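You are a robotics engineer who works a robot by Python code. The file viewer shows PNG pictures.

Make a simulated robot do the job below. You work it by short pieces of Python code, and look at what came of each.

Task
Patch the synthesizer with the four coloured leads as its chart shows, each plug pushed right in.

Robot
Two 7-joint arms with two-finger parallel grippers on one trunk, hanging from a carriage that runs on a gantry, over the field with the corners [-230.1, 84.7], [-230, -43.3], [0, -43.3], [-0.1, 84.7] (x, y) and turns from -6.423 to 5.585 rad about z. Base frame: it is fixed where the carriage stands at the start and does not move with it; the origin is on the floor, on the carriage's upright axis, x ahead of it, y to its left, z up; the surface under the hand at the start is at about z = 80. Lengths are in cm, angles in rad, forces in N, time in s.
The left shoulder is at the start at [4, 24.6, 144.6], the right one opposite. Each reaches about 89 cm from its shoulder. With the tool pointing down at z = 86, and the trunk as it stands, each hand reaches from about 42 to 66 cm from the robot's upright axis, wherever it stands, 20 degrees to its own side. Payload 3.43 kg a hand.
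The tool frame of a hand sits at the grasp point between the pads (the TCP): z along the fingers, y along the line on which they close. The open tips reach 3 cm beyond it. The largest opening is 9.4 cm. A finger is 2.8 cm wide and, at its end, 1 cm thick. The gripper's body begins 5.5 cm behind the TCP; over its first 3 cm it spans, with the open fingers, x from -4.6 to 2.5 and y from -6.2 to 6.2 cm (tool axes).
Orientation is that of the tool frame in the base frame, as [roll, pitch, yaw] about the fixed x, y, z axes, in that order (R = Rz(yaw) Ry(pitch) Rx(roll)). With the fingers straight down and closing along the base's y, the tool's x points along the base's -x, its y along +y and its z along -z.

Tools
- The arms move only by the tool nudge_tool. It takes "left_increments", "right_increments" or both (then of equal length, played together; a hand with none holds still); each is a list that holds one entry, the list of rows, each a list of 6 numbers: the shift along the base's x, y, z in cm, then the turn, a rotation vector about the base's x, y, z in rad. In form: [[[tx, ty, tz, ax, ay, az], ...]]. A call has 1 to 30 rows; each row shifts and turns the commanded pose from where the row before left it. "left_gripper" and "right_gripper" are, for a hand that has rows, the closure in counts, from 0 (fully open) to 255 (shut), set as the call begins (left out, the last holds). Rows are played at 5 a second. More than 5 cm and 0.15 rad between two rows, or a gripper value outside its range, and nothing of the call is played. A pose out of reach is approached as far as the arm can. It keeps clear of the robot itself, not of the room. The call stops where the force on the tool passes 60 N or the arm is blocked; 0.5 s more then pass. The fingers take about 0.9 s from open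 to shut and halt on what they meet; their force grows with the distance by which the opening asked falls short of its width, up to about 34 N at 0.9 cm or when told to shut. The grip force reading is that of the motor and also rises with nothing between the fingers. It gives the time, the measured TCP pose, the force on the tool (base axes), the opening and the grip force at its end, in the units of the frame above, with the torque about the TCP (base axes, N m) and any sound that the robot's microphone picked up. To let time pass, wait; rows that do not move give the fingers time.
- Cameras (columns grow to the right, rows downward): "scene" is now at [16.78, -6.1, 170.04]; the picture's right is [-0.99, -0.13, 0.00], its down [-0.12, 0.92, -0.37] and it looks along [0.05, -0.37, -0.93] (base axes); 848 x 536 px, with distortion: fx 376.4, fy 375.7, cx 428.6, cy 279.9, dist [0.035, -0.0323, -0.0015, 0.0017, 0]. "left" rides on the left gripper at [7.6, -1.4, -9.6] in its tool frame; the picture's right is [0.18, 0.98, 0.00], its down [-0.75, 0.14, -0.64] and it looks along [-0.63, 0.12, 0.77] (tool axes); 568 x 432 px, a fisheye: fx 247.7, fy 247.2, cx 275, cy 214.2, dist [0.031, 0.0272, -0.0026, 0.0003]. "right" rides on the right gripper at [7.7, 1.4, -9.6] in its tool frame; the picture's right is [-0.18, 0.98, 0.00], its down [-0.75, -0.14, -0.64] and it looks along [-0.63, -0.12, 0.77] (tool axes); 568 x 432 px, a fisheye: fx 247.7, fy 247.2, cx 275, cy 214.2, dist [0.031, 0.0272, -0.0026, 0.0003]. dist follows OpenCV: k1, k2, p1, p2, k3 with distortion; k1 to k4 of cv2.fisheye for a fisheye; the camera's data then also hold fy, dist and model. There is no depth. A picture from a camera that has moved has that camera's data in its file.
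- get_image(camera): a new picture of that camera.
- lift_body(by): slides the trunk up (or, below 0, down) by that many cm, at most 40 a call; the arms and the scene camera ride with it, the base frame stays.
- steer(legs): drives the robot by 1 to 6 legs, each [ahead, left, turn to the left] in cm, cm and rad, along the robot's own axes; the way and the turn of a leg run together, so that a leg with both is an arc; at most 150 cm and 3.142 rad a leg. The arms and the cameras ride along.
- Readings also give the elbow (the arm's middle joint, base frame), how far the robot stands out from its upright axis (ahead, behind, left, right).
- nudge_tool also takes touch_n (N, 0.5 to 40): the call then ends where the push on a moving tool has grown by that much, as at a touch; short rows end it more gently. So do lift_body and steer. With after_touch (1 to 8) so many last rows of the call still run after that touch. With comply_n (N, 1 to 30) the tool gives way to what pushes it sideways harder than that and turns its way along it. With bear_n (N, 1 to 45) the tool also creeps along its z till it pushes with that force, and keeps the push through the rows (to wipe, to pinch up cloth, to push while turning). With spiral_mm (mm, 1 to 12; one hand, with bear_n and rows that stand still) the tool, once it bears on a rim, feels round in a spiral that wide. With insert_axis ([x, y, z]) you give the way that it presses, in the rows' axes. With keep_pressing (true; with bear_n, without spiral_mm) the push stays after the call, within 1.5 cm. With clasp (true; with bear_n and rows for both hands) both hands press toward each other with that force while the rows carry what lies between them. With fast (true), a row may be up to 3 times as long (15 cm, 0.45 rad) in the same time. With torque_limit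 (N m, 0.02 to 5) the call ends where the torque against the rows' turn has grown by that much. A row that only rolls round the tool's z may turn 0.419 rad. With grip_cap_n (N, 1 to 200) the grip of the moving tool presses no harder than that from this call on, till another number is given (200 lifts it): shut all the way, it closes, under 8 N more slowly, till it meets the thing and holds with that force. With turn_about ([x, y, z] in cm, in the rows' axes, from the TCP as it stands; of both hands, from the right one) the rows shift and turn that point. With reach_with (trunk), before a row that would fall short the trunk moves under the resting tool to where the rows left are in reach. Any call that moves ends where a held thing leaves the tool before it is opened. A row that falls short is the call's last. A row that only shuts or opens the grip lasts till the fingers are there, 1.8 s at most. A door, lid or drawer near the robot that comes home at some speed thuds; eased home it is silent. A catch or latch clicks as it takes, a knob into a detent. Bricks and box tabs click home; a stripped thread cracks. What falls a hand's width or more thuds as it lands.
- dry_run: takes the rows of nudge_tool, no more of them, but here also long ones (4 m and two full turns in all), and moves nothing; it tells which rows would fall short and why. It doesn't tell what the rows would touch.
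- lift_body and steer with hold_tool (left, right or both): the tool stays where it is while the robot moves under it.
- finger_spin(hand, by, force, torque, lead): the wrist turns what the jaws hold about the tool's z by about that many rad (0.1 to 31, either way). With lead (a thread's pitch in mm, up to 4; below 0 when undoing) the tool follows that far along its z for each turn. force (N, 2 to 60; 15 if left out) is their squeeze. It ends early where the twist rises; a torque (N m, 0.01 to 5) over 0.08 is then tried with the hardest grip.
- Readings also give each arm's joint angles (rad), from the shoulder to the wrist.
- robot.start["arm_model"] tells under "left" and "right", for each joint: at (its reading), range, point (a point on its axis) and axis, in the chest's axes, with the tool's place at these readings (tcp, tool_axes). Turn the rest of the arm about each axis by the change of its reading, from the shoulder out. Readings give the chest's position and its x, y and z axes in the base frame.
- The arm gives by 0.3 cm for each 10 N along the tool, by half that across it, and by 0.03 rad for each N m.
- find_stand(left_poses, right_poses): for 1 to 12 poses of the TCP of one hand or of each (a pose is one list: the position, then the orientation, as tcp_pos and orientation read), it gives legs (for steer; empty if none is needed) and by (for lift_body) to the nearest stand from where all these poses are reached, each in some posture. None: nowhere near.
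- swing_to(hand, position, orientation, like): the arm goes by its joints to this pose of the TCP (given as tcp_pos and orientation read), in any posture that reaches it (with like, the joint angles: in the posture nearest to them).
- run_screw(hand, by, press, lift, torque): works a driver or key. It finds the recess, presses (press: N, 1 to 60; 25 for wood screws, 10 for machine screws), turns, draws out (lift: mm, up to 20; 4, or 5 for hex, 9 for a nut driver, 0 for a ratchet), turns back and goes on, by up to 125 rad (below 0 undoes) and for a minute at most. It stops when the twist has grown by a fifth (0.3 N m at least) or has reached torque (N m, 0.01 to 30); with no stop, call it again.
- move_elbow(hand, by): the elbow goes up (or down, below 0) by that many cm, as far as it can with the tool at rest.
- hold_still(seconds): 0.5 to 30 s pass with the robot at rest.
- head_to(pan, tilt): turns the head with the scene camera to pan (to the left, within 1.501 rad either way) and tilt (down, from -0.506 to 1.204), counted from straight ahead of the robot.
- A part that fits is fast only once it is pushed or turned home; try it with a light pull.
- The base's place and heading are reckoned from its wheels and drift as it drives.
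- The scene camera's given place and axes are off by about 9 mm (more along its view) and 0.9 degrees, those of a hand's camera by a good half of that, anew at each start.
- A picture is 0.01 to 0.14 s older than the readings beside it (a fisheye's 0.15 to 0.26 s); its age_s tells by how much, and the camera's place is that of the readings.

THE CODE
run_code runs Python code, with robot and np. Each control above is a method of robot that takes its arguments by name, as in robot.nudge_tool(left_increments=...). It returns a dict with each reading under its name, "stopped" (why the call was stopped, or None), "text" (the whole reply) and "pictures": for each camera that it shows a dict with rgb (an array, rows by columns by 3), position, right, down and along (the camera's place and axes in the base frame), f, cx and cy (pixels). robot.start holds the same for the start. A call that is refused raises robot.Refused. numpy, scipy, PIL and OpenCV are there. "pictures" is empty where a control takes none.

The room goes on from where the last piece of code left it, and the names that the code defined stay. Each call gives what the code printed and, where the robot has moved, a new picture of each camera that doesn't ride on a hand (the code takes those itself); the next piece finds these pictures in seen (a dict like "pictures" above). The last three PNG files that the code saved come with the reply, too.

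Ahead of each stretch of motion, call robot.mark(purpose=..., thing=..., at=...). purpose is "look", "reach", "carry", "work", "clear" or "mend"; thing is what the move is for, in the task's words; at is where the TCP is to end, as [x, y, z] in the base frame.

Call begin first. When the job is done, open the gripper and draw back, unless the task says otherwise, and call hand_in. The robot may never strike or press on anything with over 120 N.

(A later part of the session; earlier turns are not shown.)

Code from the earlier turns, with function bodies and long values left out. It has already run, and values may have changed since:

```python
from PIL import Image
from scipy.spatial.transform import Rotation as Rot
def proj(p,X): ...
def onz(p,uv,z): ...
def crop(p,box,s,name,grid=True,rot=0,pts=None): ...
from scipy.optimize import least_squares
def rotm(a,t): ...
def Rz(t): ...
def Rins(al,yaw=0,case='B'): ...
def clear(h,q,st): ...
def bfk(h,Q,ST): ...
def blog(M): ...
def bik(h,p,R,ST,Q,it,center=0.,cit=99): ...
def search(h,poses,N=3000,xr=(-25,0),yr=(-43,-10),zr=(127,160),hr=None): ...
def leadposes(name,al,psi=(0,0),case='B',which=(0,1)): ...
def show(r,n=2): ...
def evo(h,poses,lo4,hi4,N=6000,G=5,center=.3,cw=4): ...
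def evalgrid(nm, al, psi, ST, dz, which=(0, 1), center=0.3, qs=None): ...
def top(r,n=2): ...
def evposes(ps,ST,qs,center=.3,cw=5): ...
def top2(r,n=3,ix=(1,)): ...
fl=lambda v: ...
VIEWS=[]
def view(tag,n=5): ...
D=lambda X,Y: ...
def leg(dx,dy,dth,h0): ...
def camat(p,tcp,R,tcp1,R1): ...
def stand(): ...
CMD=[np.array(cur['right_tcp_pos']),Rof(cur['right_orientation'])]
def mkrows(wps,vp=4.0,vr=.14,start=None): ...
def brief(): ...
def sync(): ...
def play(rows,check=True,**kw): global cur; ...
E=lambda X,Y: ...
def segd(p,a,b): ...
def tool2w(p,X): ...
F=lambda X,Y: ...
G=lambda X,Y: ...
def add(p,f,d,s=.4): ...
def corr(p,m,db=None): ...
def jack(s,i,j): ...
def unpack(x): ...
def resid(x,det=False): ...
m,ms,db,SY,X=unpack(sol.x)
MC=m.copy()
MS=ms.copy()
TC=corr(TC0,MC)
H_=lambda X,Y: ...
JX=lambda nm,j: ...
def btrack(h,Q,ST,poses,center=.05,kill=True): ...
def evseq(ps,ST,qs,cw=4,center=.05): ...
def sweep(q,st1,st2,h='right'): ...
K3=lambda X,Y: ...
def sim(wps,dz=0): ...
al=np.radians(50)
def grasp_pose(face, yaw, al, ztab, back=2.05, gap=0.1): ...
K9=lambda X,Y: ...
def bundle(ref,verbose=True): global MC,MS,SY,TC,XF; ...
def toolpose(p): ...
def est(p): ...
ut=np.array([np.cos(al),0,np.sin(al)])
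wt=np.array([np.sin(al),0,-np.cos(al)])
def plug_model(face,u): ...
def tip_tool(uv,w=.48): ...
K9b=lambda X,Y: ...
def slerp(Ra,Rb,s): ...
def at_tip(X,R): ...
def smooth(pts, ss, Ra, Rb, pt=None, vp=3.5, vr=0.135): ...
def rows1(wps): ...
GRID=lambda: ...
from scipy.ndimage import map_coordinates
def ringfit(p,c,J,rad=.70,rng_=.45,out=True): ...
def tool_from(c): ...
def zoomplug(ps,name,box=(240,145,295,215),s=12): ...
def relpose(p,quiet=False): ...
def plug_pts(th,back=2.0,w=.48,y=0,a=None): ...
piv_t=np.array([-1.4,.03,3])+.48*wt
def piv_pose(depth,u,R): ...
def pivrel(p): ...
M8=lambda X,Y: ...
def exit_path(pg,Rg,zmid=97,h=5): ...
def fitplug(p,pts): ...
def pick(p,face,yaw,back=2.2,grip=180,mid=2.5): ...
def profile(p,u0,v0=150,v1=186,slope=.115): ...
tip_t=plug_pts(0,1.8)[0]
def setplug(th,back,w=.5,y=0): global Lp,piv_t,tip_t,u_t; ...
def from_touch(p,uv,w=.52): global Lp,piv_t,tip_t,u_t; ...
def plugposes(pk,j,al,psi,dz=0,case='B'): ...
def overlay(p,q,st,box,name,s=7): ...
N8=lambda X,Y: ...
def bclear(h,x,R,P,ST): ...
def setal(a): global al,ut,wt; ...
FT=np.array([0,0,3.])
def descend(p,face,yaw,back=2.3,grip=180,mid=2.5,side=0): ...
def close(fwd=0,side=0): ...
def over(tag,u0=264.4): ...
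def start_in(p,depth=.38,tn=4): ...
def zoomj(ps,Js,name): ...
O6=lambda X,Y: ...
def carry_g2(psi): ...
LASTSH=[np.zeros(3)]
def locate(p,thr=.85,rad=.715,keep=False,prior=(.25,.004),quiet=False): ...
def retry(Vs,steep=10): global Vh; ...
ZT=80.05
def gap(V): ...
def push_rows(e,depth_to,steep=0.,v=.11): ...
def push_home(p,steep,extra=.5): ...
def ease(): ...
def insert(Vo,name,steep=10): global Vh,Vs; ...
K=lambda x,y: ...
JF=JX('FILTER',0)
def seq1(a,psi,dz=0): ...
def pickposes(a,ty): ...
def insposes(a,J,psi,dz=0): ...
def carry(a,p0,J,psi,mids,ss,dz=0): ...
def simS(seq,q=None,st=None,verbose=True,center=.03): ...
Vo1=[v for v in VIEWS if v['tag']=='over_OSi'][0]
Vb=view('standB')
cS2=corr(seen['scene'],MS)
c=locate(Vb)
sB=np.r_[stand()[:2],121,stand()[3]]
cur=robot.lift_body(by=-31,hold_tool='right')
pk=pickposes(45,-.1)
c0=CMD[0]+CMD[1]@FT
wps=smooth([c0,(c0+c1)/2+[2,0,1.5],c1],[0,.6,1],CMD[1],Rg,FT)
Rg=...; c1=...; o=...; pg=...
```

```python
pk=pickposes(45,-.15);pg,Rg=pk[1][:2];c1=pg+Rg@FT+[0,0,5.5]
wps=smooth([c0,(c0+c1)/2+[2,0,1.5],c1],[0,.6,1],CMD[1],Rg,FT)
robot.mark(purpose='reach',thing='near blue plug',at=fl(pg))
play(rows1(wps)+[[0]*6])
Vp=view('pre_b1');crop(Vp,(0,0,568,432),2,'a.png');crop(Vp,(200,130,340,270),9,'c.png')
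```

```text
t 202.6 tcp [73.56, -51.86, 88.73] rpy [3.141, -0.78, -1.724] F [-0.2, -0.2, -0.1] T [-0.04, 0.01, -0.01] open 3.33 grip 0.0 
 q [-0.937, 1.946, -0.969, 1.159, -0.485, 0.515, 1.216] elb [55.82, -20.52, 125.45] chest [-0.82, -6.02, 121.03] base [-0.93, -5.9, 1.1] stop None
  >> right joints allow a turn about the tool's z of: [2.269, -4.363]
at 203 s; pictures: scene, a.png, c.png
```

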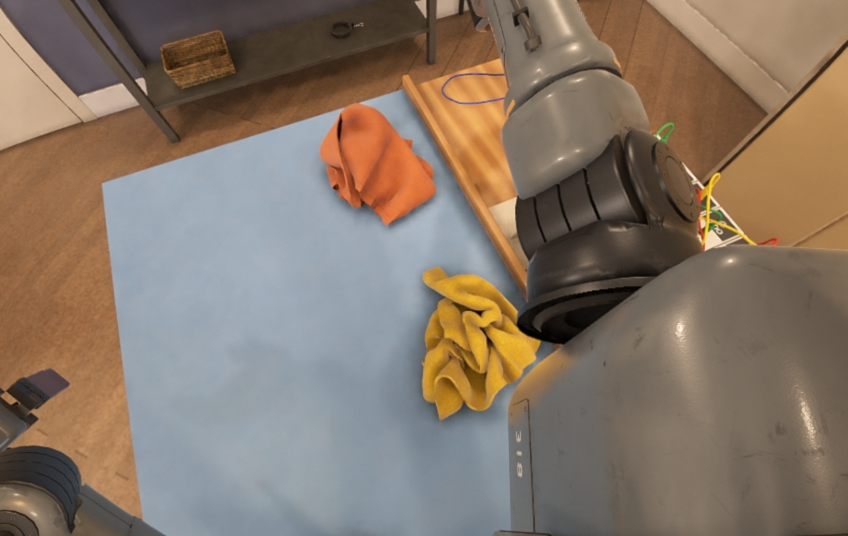

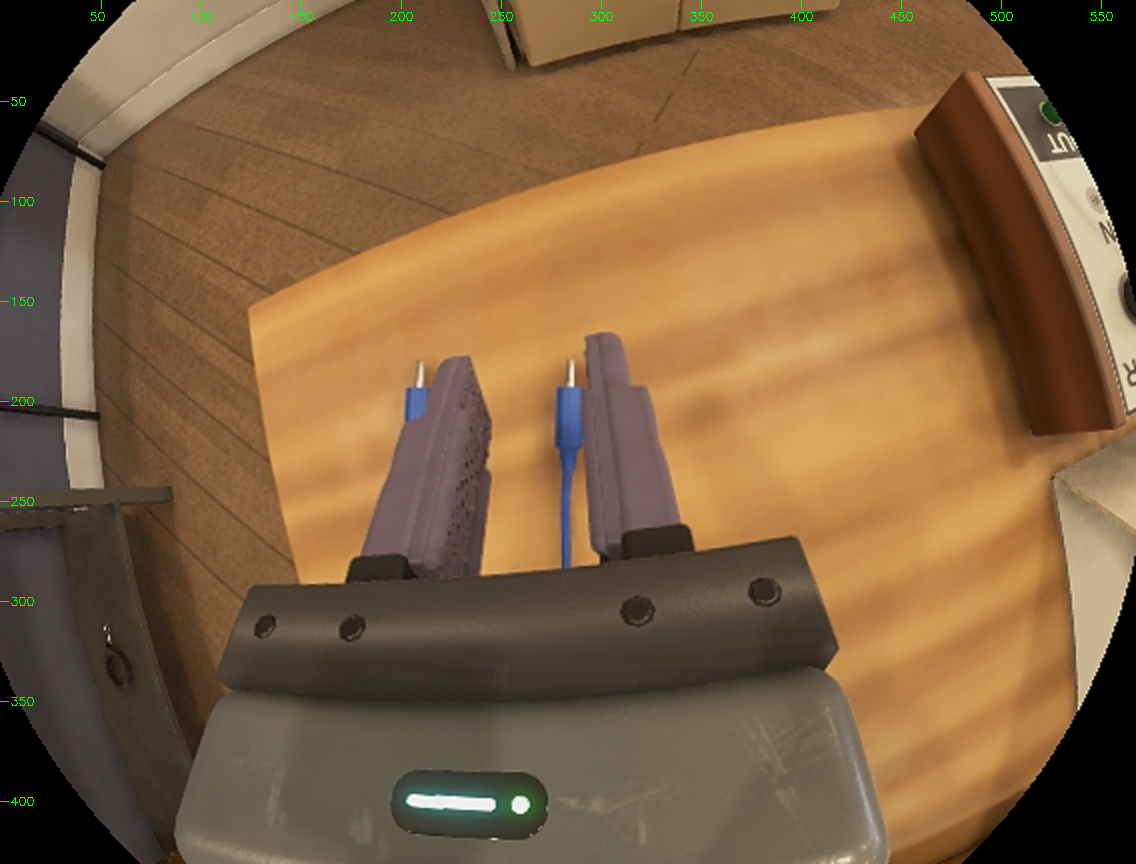

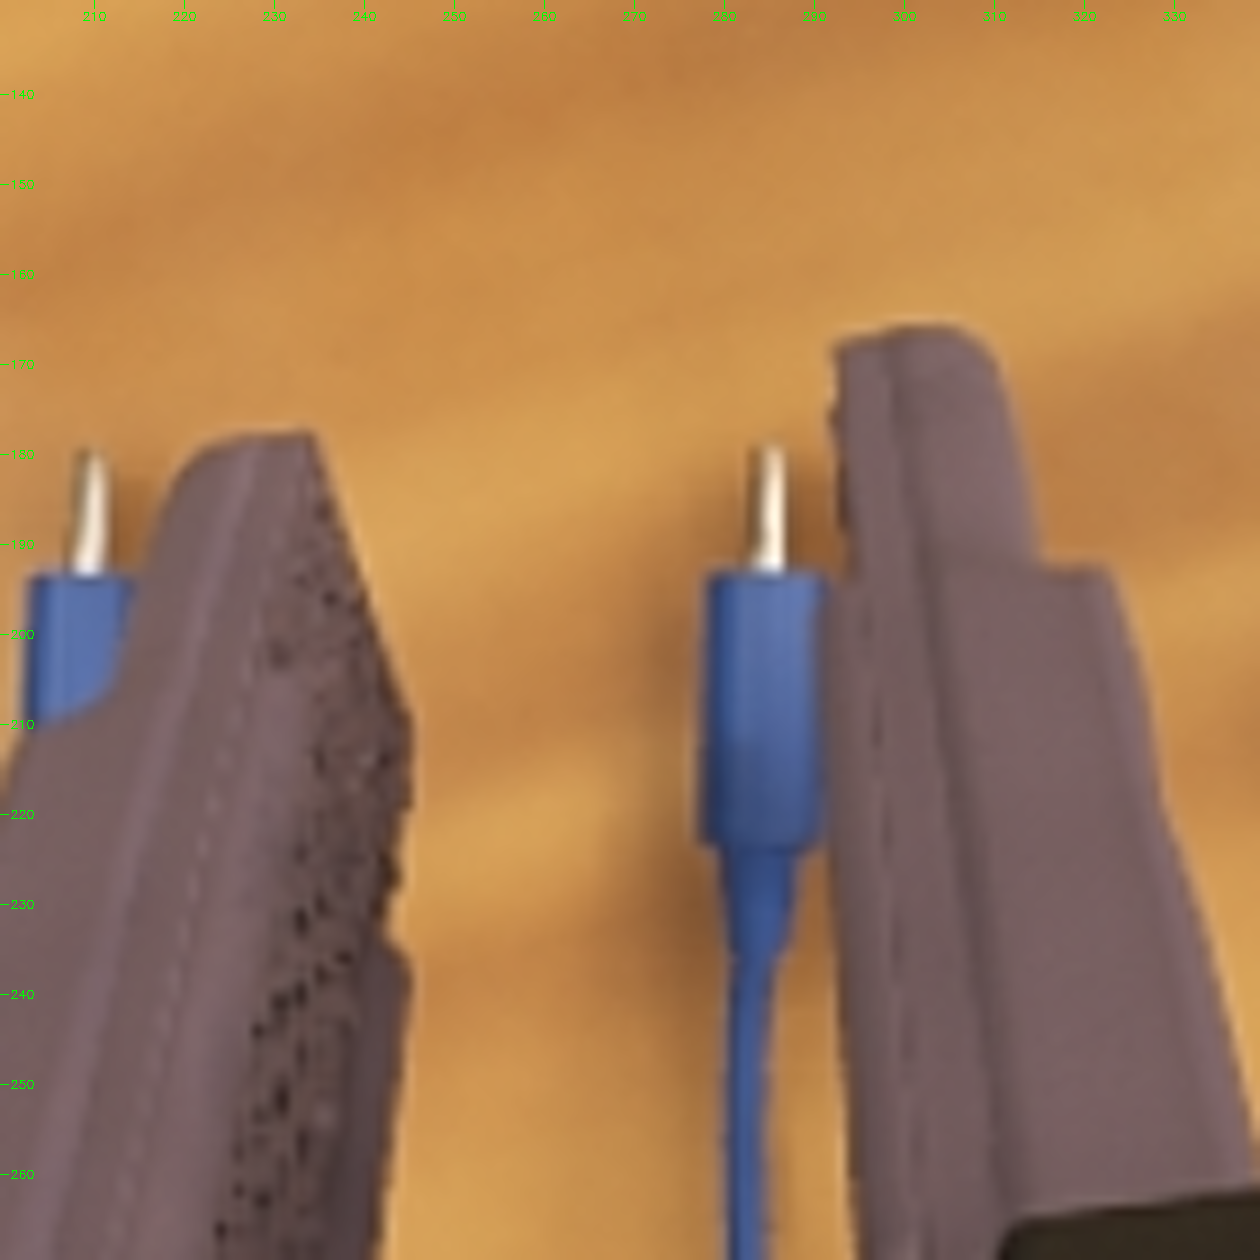

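```python
face,yaw=fitplug(Vp,{'tip':K9b(771,443),'fl':K9b(704,572),'fr':K9b(826,573),'rl':K9b(698,845),'rr':K9b(822,847)})
yaw=(yaw+np.pi)%(2*np.pi)-np.pi;faceN,yawN=face,yaw
print(toolpose(Vp)[0],Vp['tcp'],CMD[0])
print('far',onz(corr(Vp,MC),K9b(95,450),ZT+.6),onz(corr(Vp,MC),K9b(86,577),ZT+.6))
for a in(43,45):
  for ty in(yaw,yaw+.08,yaw+.15):
    pg,Rg=pickposes(a,ty)[1][:2]
    for dz in(0,-3):
        o2=simS([(pg-[0,0,.4],Rg)],st=stand()+[0,0,dz,0],verbose=False)[-1]
        print(a,round(ty,2),dz,'err',round(o2[0],3),'margin',round(o2[1],2),o2[2].round(1),'sv',round(o2[3],2),o2[4].round(2),o2[5].round(0))
    print(robot.dry_run(right_increments=[mkrows([(pg+[0,0,2.5],Rg,2),(pg-[0,0,.7],Rg,.5)])])['text'][:200])
setal(45)
```

```text
plug [ 72.559 -54.573  -0.313] res 0.04
[ 73.612 -51.941  88.855] [ 73.56 -51.86  88.73] [ 73.549 -51.563  88.761]
far [ 78.838 -57.982  80.65 ] [ 79.263 -56.708  80.65 ]
43 -0.31 0 err 0.352 margin 0.0 [ 8.2  8.9 22.5] sv 0.1 [-1.15  1.8  -0.43  0.89 -0.66  0.65  1.19] [ 56. -23. 121.]
43 -0.31 -3 err 0.019 margin 0.0 [ 6.2  7.8 22.4] sv 0.12 [-1.15  1.84 -0.67  0.95 -0.62  0.66  1.21] [ 56. -22. 119.]
every row is in reach
43 -0.23 0 err 0.177 margin 0.0 [ 7.9  8.  22.9] sv 0.1 [-1.15  1.79 -0.49  0.94 -0.67  0.54  1.13] [ 56. -23. 121.]
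43 -0.23 -3 err 0.0 margin 0.1 [ 7.2  7.8 22.7] sv 0.15 [-1.05  1.86 -0.78  1.04 -0.57  0.57  1.21] [ 56. -22. 120.]
every row is in reach
43 -0.16 0 err 0.025 margin 0.0 [ 7.7  7.8 23. ] sv 0.12 [-1.15  1.81 -0.61  1.02 -0.61  0.47  1.14] [ 56. -23. 121.]
43 -0.16 -3 err 0.0 margin 0.16 [ 7.4  7.8 22.9] sv 0.19 [-0.99  1.89 -0.86  1.11 -0.52  0.5   1.2 ] [ 56. -22. 121.]
every row is in reach
45 -0.31 0 err 0.403 margin 0.0 [ 8.4  9.4 22.5] sv 0.11 [-1.15  1.82 -0.42  0.89 -0.69  0.65  1.19] [ 56. -22. 121.]
45 -0.31 -3 err 0.133 margin 0.0 [ 6.4  7.6 22.5] sv 0.12 [-1.15  1.84 -0.59  0.93 -0.68  0.66  1.19] [ 56. -22. 119.]
every row is in reach
45 -0.23 0 err 0.272 margin 0.0 [ 8.2  8.1 22.9] sv 0.1 [-1.15  1.8  -0.44  0.94 -0.71  0.53  1.12] [ 56. -23. 121.]
45 -0.23 -3 err 0.0 margin 0.02 [ 7.   7.4 22.7] sv 0.15 [-1.13  1.87 -0.71  1.03 -0.61  0.57  1.2 ] [ 56. -22. 119.]
every row is in reach
45 -0.16 0 err 0.113 margin 0.0 [ 7.9  7.5 23. ] sv 0.11 [-1.15  1.8  -0.52  1.   -0.68  0.45  1.1 ] [ 56. -23. 121.]
45 -0.16 -3 err 0.0 margin 0.1 [ 7.4  7.4 23. ] sv 0.18 [-1.05  1.89 -0.8   1.1  -0.56  0.49  1.19] [ 56. -21. 120.]
every row is in reach
at 203 s; pictures: scene
```

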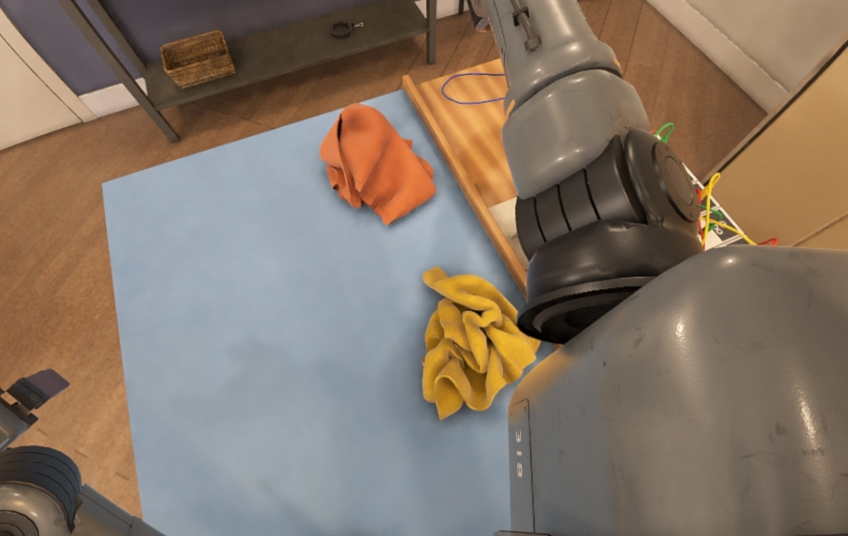

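```python
def ik6(pg,Rg,q1,st,q0):
    def f(v):
        x,R,P,_=bfk('right',np.r_[q1,v][None],st[None]);return np.r_[(pg-x[0])/30,Rot.from_matrix(Rg@R[0].T).as_rotvec()]
    s=least_squares(f,q0[1:]);q=np.r_[q1,s.x];x,R,P,_=bfk('right',q[None],st[None])
    return np.abs(s.fun).max().round(4),q.round(2),P[0,3].round(1),bclear('right',x,R,P,st[None])[0].round(1)
q0=np.array(cur['right_joint angles'])
for a in(44,):
  for ty in(-.31,-.22,-.15):
    pg,Rg=pickposes(a,ty)[1][:2]
    for q1 in(-1.12,-1.0,-.7):
        print(a,ty,q1,*ik6(pg-[0,0,.4],Rg,q1,stand(),q0))
setal(45)
```

```text
44 -0.31 -1.12 0.0283 [-1.12  1.67 -0.33  0.85 -0.98  0.41  0.91] [ 54.5 -26.1 119.4] [ 5.5  8.4 24. ]
44 -0.31 -1.0 0.0318 [-1.    1.61 -0.28  0.8  -1.09  0.29  0.79] [ 53.9 -27.5 118.7] [ 4.6  8.4 24.1]
44 -0.31 -0.7 0.0301 [-0.7   1.43 -0.07  0.6  -1.33 -0.14  0.47] [ 52.4 -29.7 115.3] [ 1.   8.1 22.4]
44 -0.22 -1.12 0.0071 [-1.12  1.65 -0.26  0.85 -1.    0.31  0.82] [ 54.3 -26.7 119.1] [ 5.1  7.8 24.1]
44 -0.22 -1.0 0.0089 [-1.    1.58 -0.22  0.79 -1.11  0.19  0.7 ] [ 53.7 -28.  118.3] [ 4.   7.8 24. ]
44 -0.22 -0.7 0.0032 [-0.7   1.38  0.12  0.57 -1.33 -0.34  0.32] [ 51.8 -30.4 114.3] [ 0.1  7.6 20.7]
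44 -0.15 -1.12 0.0 [-1.12  1.78 -0.56  1.   -0.71  0.42  1.05] [ 55.4 -23.8 120.9] [ 7.3  7.6 23.6]
44 -0.15 -1.0 0.0 [-1.    1.72 -0.54  0.96 -0.83  0.35  0.93] [ 54.9 -25.4 120.6] [ 6.8  7.6 23.9]
44 -0.15 -0.7 0.0 [-0.7   1.64 -0.65  0.9  -0.98  0.24  0.78] [ 54.1 -27.3 119.8] [ 5.6  7.6 24. ]
at 203 s; pictures: none, as the robot has not moved
```

```python
setal(44.5);ty=-.12
CMD[0],CMD[1]=toolpose(Vp)
cc_=faceN-2.05*(Rz(yawN)@[0,-1,0]);pg,Rg=grasp_pose(cc_,ty,al,ZT,back=.05,gap=0)
print(ik6(pg-[0,0,.4],Rg,-1.1,stand(),q0))
rows=mkrows([(pg+[0,0,2.5],Rg,2),(pg+[0,0,.5],Rg,1.1),(pg+[0,0,-.7],Rg,.08)])+[[0,0,.08,0,0,0]]
play(rows,touch_n=3,after_touch=1,right_gripper=180)
Va=view('at',4);CMD[0],CMD[1]=est(Va);print('over planned',CMD[0]-pg)
f_t=np.array([-1.4,0,3])+2.05*ut+.65*wt
crop(Va,(200,130,340,270),9,'c.png',pts=proj(TC,plug_model(f_t,ut)))
```

```text
(np.float64(0.0), array([-1.1 ,  1.79, -0.59,  1.03, -0.69,  0.38,  1.05]), array([ 55.4, -23.7, 121.2]), array([ 7.4,  7.4, 23.6]))
t 207.6 tcp [73.35, -51.23, 83.26] rpy [-3.139, -0.778, -1.69] F [-0.5, -0.4, 0.2] T [0.0, 0.03, -0.02] open 2.72 grip 0.1 
 q [-0.855, 1.73, -0.665, 1.009, -0.841, 0.295, 0.918] elb [54.75, -25.76, 121.59] chest [-0.82, -6.02, 121.0] base [-0.93, -5.89, 1.1] stop None
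  >> right joints allow a turn about the tool's z of: [2.269, -4.189]
  >> a touch in row 13; it went on from row 21
over planned [-0.008  0.266  0.102]
at 208 s; pictures: scene, c.png
```

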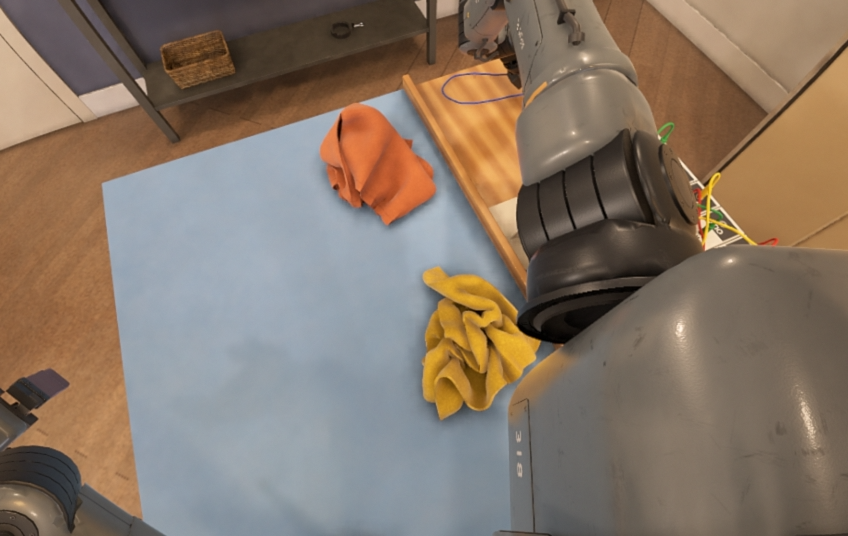

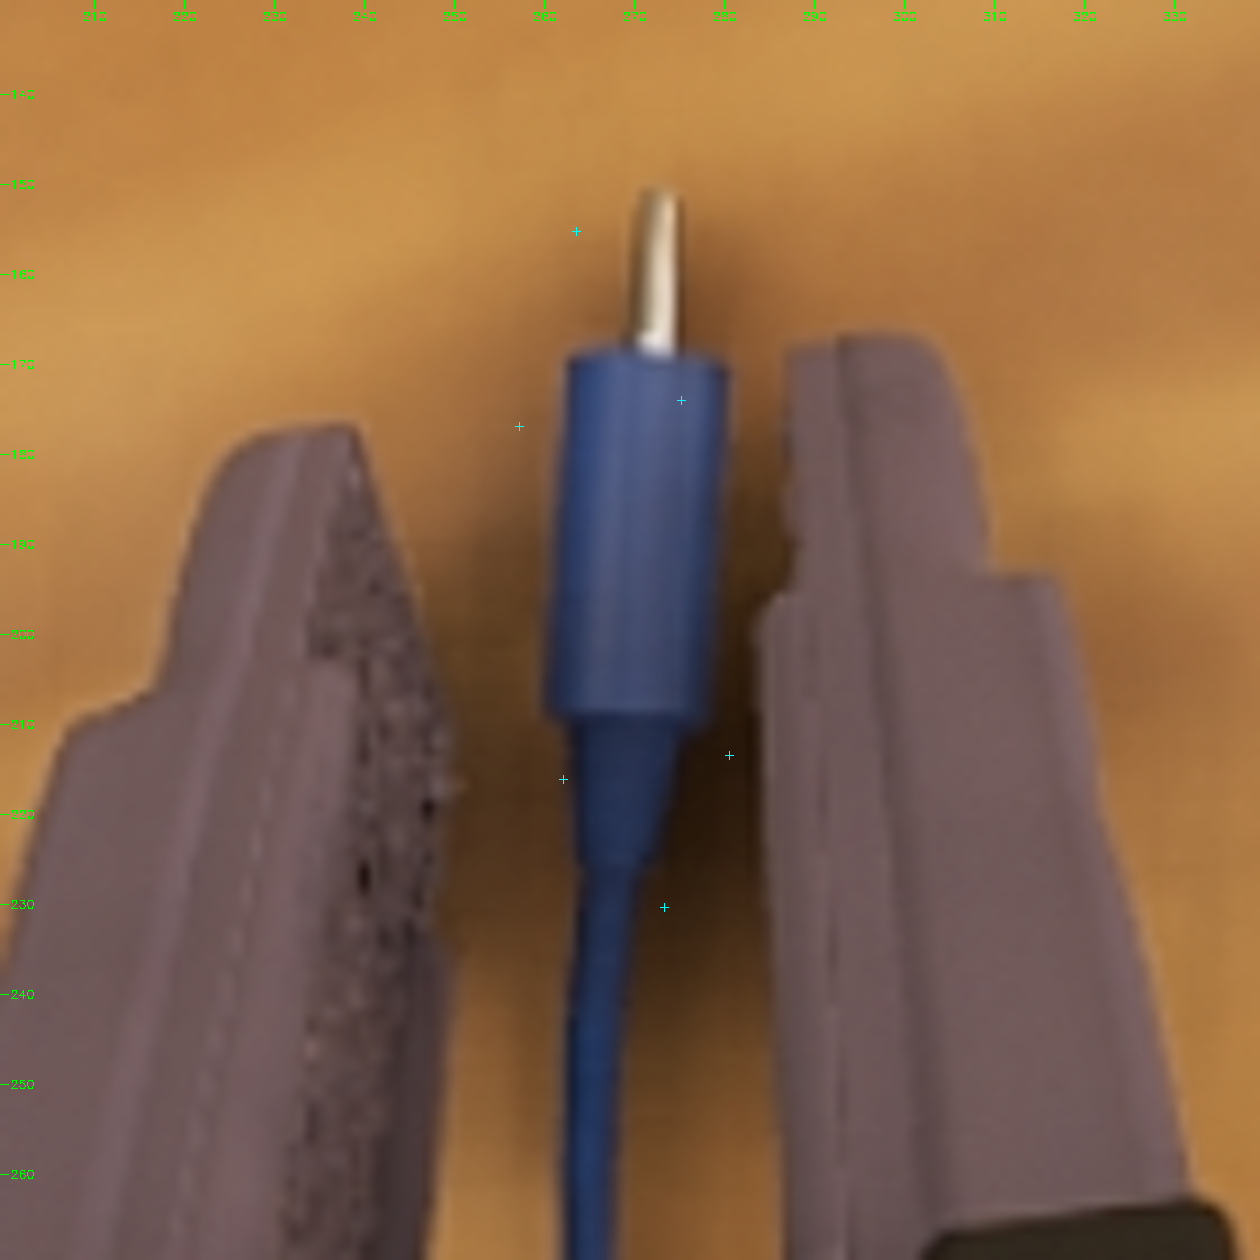

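```python
Vg=close(fwd=.38);profile(Vg,264.2)
zoomplug([VIEWS[51],VIEWS[41],Vg],'c.png',box=(245,135,285,225),s=11)
setplug(0,2.0,.66,.03)
```

```text
t 208.1 tcp [73.36, -51.51, 83.32] rpy [-3.141, -0.778, -1.688] F [0.6, -0.8, 0.6] T [0.01, 0.0, 0.0] open 2.72 grip 0.0 
 q [-0.857, 1.724, -0.667, 1.0, -0.838, 0.298, 0.913] elb [54.59, -25.57, 121.35] chest [-0.83, -6.04, 121.0] base [-0.93, -5.89, 1.1] stop None
  >> right joints allow a turn about the tool's z of: [2.269, -4.014]
t 209.1 tcp [73.36, -51.49, 83.31] rpy [-3.141, -0.778, -1.688] F [0.4, -0.5, 1.3] T [0.0, 0.05, -0.01] open 1.07 grip 33.8 
 q [-0.857, 1.724, -0.668, 1.002, -0.836, 0.298, 0.913] elb [54.59, -25.57, 121.35] chest [-0.82, -6.02, 121.0] base [-0.93, -5.89, 1.1] stop None
  >> right joints allow a turn about the tool's z of: [2.269, -4.014]
v [150, 151, 152, 153, 154, 155, 156, 157, 158, 159, 160, 161, 162, 163, 164, 165, 166, 167, 168, 169, 170, 171, 172, 173, 174, 175, 176, 177, 178, 179, 180, 181, 182, 183, 184, 185]
   [197, 197, 196, 194, 194, 185, 171, 172, 177, 182, 182, 183, 177, 175, 188, 205, 205, 200, 195, 189, 190, 199, 217, 155, 101, 81, 81, 80, 77, 76, 72, 69, 65, 61, 58, 55]
   [141, 142, 141, 139, 140, 134, 127, 131, 139, 145, 146, 147, 143, 142, 158, 176, 177, 173, 168, 164, 165, 177, 201, 148, 102, 88, 89, 89, 86, 85, 80, 76, 71, 67, 63, 59]
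   [75, 76, 76, 75, 78, 77, 76, 86, 96, 104, 106, 110, 107, 108, 125, 143, 145, 142, 138, 134, 137, 153, 187, 152, 125, 120, 125, 124, 120, 118, 112, 105, 98, 92, 87, 81]
model tip px [264.082 155.83 ] edge [265.14  173.966]
at 209 s; pictures: scene, c.png
```

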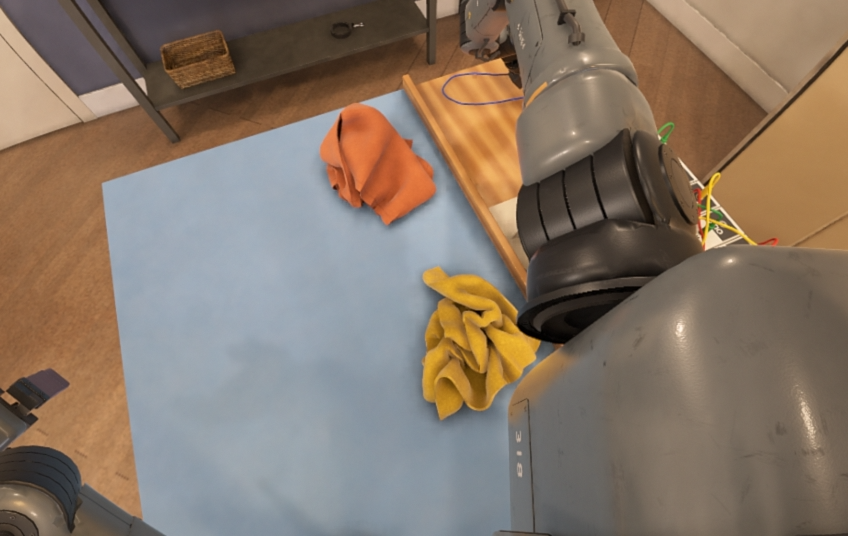

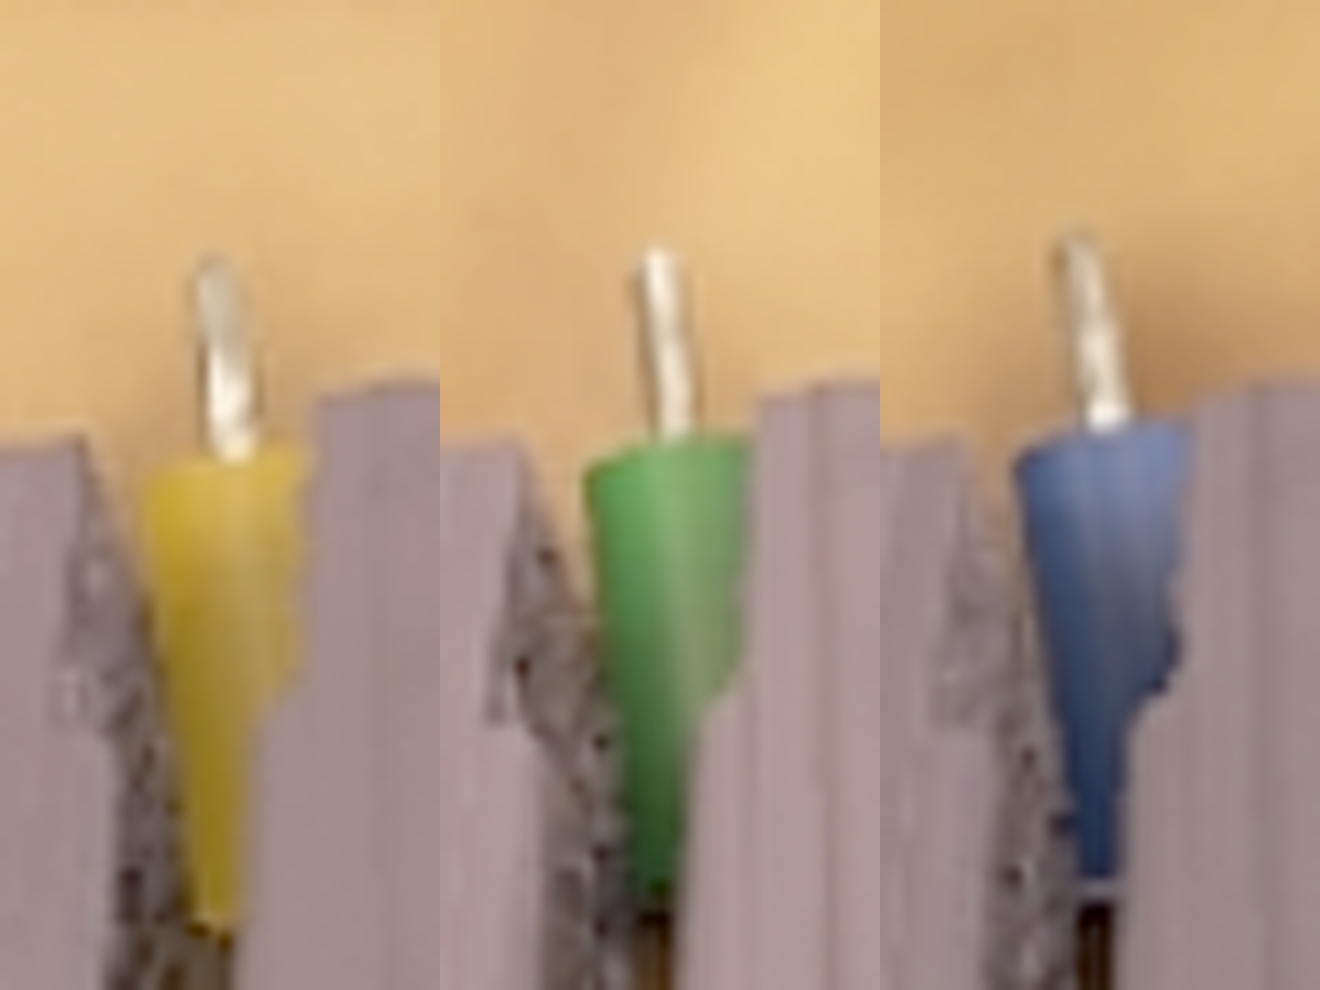

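```python
ia=[i for i,v in enumerate(VIEWS) if v['tag']=='at']
for i in ia:
    print(i,[((toolpose(v)[0]+toolpose(v)[1]@[-1.4,0,3])[2].round(2),(v['tcp']+v['R']@[-1.4,0,3])[2].round(2)) for v in VIEWS[i:i+2]])
setplug(0,2.055,.6,.03)
tip_t=tip_t+[0,-.115,0];u_t=(tip_t-piv_t)/np.linalg.norm(tip_t-piv_t);print(proj(TC,tip_t),u_t)
Jt=JF
def Rup(psi):
    R=Rins(al+np.radians(1),psi);a_=np.array([u_t[0],0,u_t[2]]);a_/=np.linalg.norm(a_)
    return R@Rot.from_rotvec(.7*np.cross(u_t,a_)).as_matrix()
t0_=CMD[0]+CMD[1]@tip_t
for psi in(1.6,1.75):
    Ri=Rup(psi);print(psi,Ri@u_t)
    wps=smooth([t0_,t0_+[-.5,0,3],[62,-56.5,89.5],[51,-55.6,90.8],Jt+[.6,0,3.3],Jt+[0,0,1.3]],[0,0.05,.5,.9,1,1],CMD[1],Ri,vp=3.0)+[(at_tip(Jt+[0,0,.8],Ri),Ri)]
    Rs=Ri@rotm([0,1,0],.2)
    o=simS(wps+[(at_tip(Jt-[0,0,.6],Ri),Ri),(Jt+[0,0,1.6]-Rs@piv_t,Rs)],verbose=False)
    print(len(wps),'margin',min(v[1] for v in o),'clear',np.min([v[2] for v in o],0),'sv',min(v[3] for v in o),o[-2][4],o[-1][4])
    print(robot.dry_run(right_increments=[rows1(wps)])['text'])
print(np.array([p+R@tip_t for p,R in wps]).round(1).tolist())
```

```text
17 [(np.float64(80.08), np.float64(80.0)), (np.float64(80.06), np.float64(79.98))]
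30 [(np.float64(80.16), np.float64(80.11)), (np.float64(80.2), np.float64(80.04))]
40 [(np.float64(80.08), np.float64(80.18)), (np.float64(80.08), np.float64(80.18))]
50 [(np.float64(80.08), np.float64(80.02)), (np.float64(80.07), np.float64(80.02))]
62 [(np.float64(80.21), np.float64(80.16)), (np.float64(80.1), np.float64(80.0))]
73 [(np.float64(80.17), np.float64(80.14)), (np.float64(80.12), np.float64(80.19))]
model tip px [264.139 155.322] edge [265.193 173.344]
[262.449 155.616] [ 0.713 -0.033  0.701]
1.6 [ 0.017  0.01  -1.   ]
18 margin 0.4066237232421147 clear [ 8.423  8.225 23.764] sv 0.1373849107452261 [-0.494  1.771 -1.932  1.269  0.627  1.115 -0.375] [-0.434  1.817 -2.033  1.39   0.707  0.875 -0.385]
every row is in reach
1.75 [ 0.015  0.013 -1.   ]
19 margin 0.38419031266388637 clear [ 8.423  8.225 23.785] sv 0.1607481638223836 [-0.768  1.842 -1.658  1.391  0.453  1.007 -0.609] [-0.643  1.863 -1.832  1.48   0.61   0.791 -0.572]
every row is in reach
[[72.4, -56.1, 83.7], [71.6, -56.1, 85.0], [70.5, -56.2, 86.1], [69.2, -56.3, 87.0], [67.8, -56.3, 87.8], [66.3, -56.4, 88.4], [64.7, -56.5, 88.9], [63.1, -56.5, 89.3], [61.6, -56.5, 89.6], [60.2, -56.4, 89.9], [58.8, -56.3, 90.1], [57.3, -56.1, 90.4], [55.8, -55.9, 90.6], [54.1, -55.7, 90.7], [52.2, -55.6, 90.8], [49.9, -55.6, 90.7], [46.8, -55.6, 89.5], [45.7, -55.6, 87.0], [45.7, -55.6, 86.5]]
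at 209 s; pictures: scene
```

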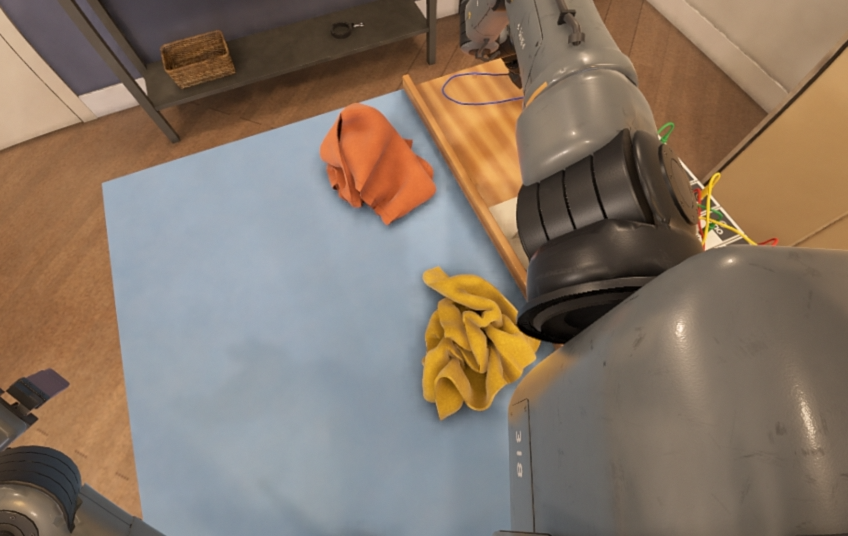

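```python
setplug(0,2.06,.62,.03);tip_t=tip_t+[0,-.115,0];u_t=(tip_t-piv_t)/np.linalg.norm(tip_t-piv_t)
Ri=Rup(1.7)
wps=smooth([t0_,t0_+[-.5,0,3],[62,-56.5,90],[51.5,-55.6,91.5],Jt+[.9,0,3.1],Jt+[0,0,1.3]],[0,0.05,.5,.92,1,1],CMD[1],Ri,vp=2.8)+[(at_tip(Jt+[0,0,.9],Ri),Ri)]
robot.mark(purpose='carry',thing='near blue plug to FILTER IN',at=fl(wps[-1][0]))
play(rows1(wps)+[[0]*6])
LASTSH[0]=np.zeros(3)
Vo=over('over_FIi',263)
```

```text
model tip px [264.077 155.163] edge [265.13  173.196]
t 213.6 tcp [48.13, -55.31, 91.14] rpy [3.111, 0.774, 0.1] F [-0.3, 0.2, -0.3] T [0.01, 0.0, 0.0] open 1.06 grip 34.1 
 q [-0.691, 1.836, -1.772, 1.361, 0.564, 1.051, -0.511] elb [54.4, -26.33, 126.18] chest [-0.82, -6.03, 121.0] base [-0.93, -5.89, 1.1] stop None
  >> right joints allow a turn about the tool's z of: [4.712, -2.618]
rings [('ECo', 0.92), ('FIi', 0.86)] rms 0.12 shift [-0.043 -0.089  0.085]
tip-jack [-0.107 -0.2    0.999] axis [ 0.023 -0.019 -1.   ]
v [150, 151, 152, 153, 154, 155, 156, 157, 158, 159, 160, 161, 162, 163, 164, 165, 166, 167, 168, 169, 170, 171, 172, 173, 174, 175, 176, 177, 178, 179, 180, 181, 182, 183, 184, 185]
   [218, 219, 219, 221, 219, 187, 142, 140, 144, 146, 148, 148, 146, 141, 137, 131, 124, 119, 114, 109, 105, 101, 95, 42, 19, 18, 19, 18, 17, 17, 16, 15, 13, 14, 13, 12]
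   [204, 205, 205, 206, 205, 171, 124, 121, 124, 126, 128, 127, 126, 122, 118, 111, 105, 100, 93, 87, 82, 78, 76, 28, 13, 15, 17, 17, 17, 16, 14, 13, 12, 12, 11, 11]
   [172, 173, 173, 175, 174, 141, 94, 92, 95, 97, 99, 98, 97, 95, 91, 85, 79, 74, 69, 63, 59, 56, 57, 19, 12, 19, 22, 22, 21, 20, 18, 16, 15, 15, 14, 14]
at 214 s; pictures: scene, a.png, c.png
```

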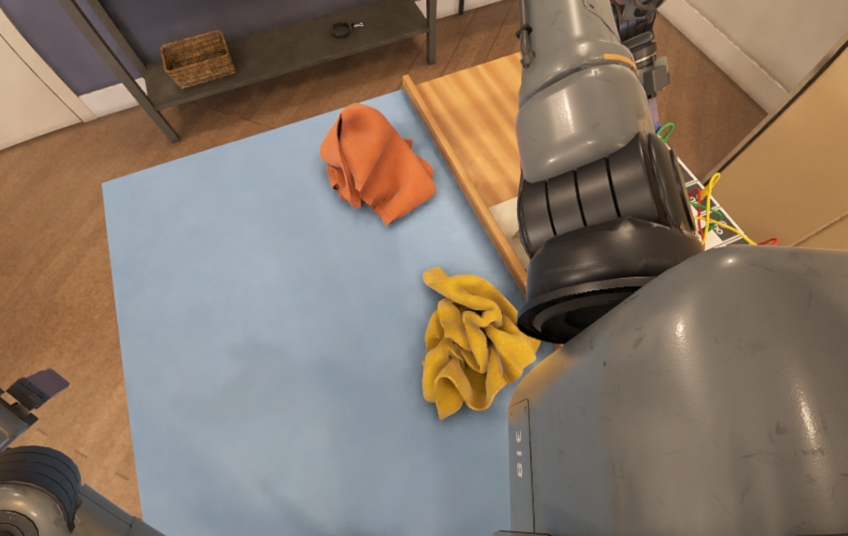

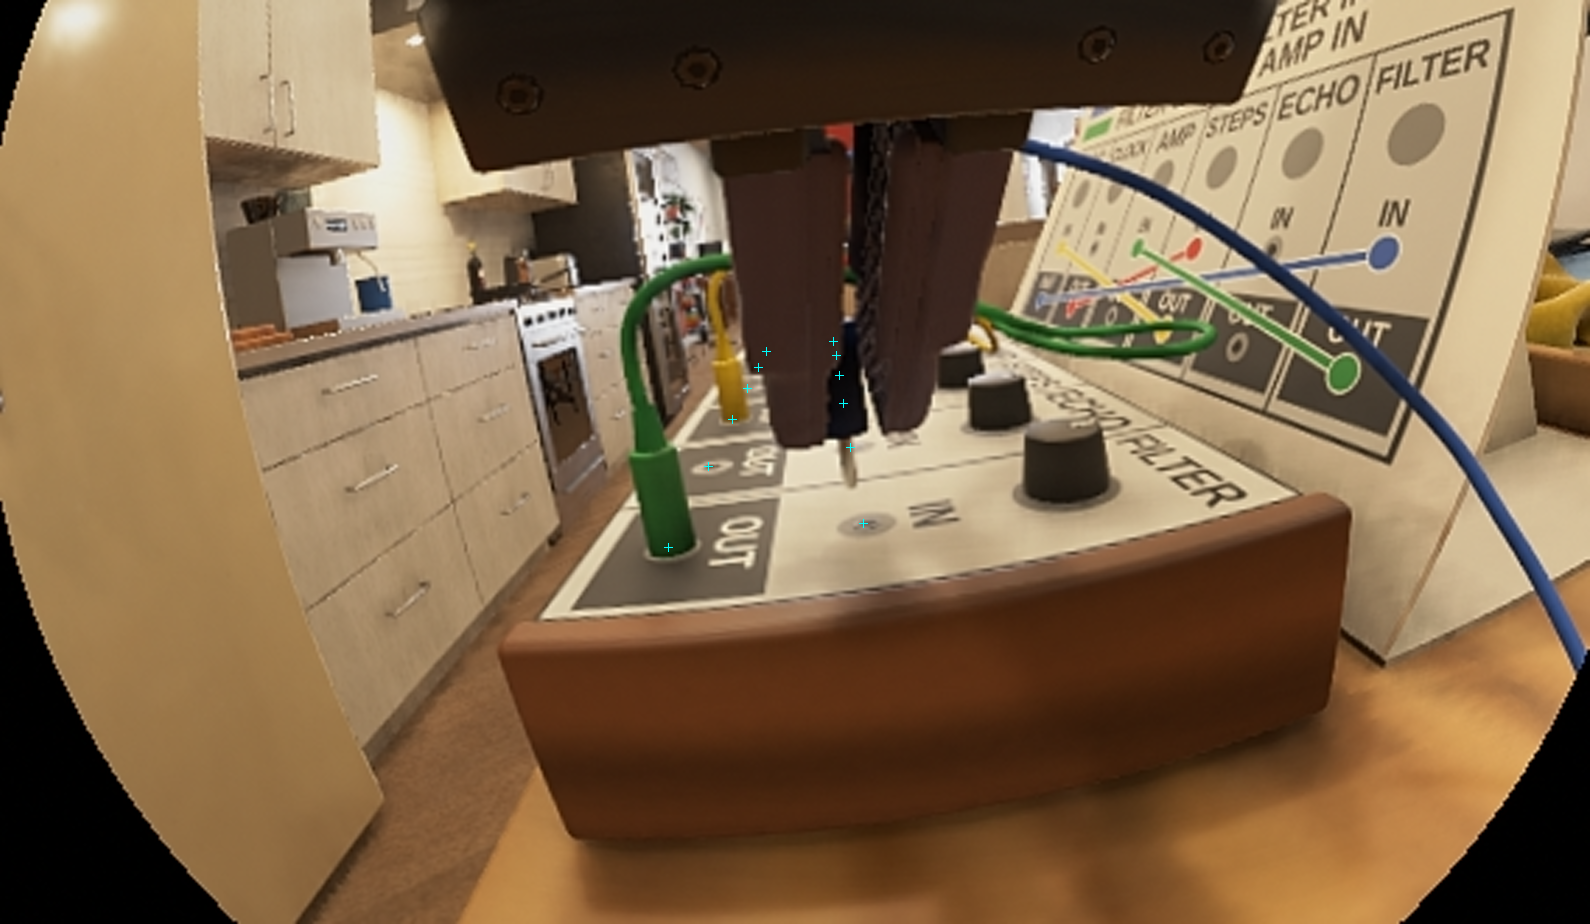

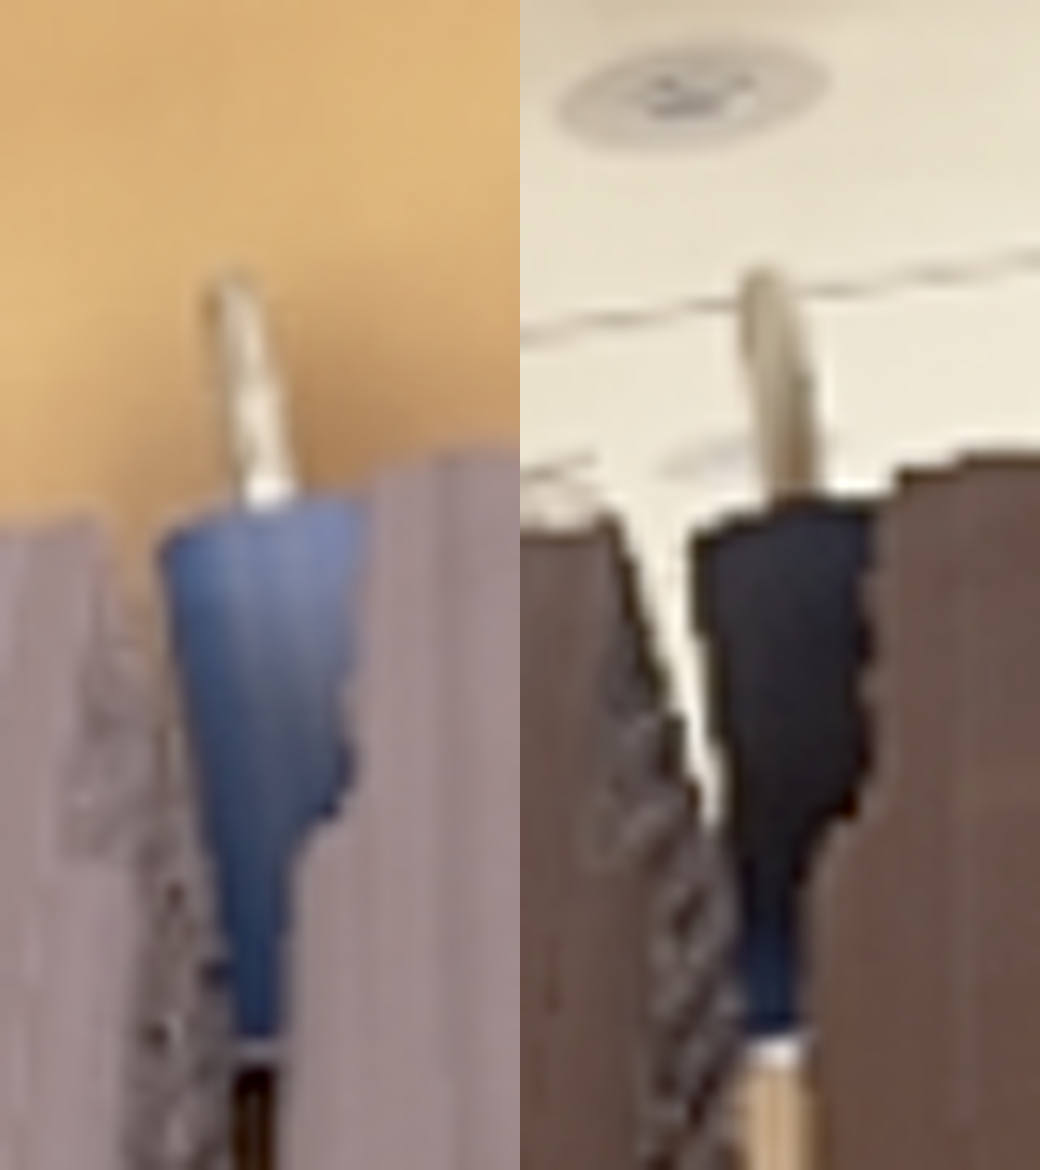

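```python
from scipy.ndimage import gaussian_filter,binary_dilation
sv_=LASTSH[0].copy();LASTSH[0]=np.zeros(3);cB=locate(Vb);LASTSH[0]=sv_
def ortho(p,c,box,s=20,z=None):
    xs=np.arange(box[0],box[1],1/s);ys=np.arange(box[3],box[2],-1/s);X,Y=np.meshgrid(xs,ys)
    U=proj(c,np.c_[X.ravel(),Y.ravel(),np.full(X.size,SY[2] if z is None else z)])
    return np.stack([map_coordinates(p['rgb'][:,:,k].astype(float),[U[:,1],U[:,0]],order=1).reshape(X.shape) for k in range(3)],2)
box=(35,50.5,-64,-44.5)
A=ortho(Vb,cB,box,40);B=ortho(Vo,locate(Vo),box,40)
Image.fromarray(np.hstack([A,B]).astype(np.uint8)).save('a.png')
Image.fromarray(np.stack([A[:,:,1],B[:,:,1],B[:,:,1]],2).astype(np.uint8)).save('b.png')
```

```text
rings [('AMo', 0.98), ('ECi', 0.98), ('ECo', 0.99), ('FIi', 0.97)] rms 0.1 shift [0.008 0.058 0.015]
rings [('ECo', 0.93), ('FIi', 0.86)] rms 0.11 shift [-0.065 -0.099  0.072]
at 214 s; pictures: a.png, b.png
```

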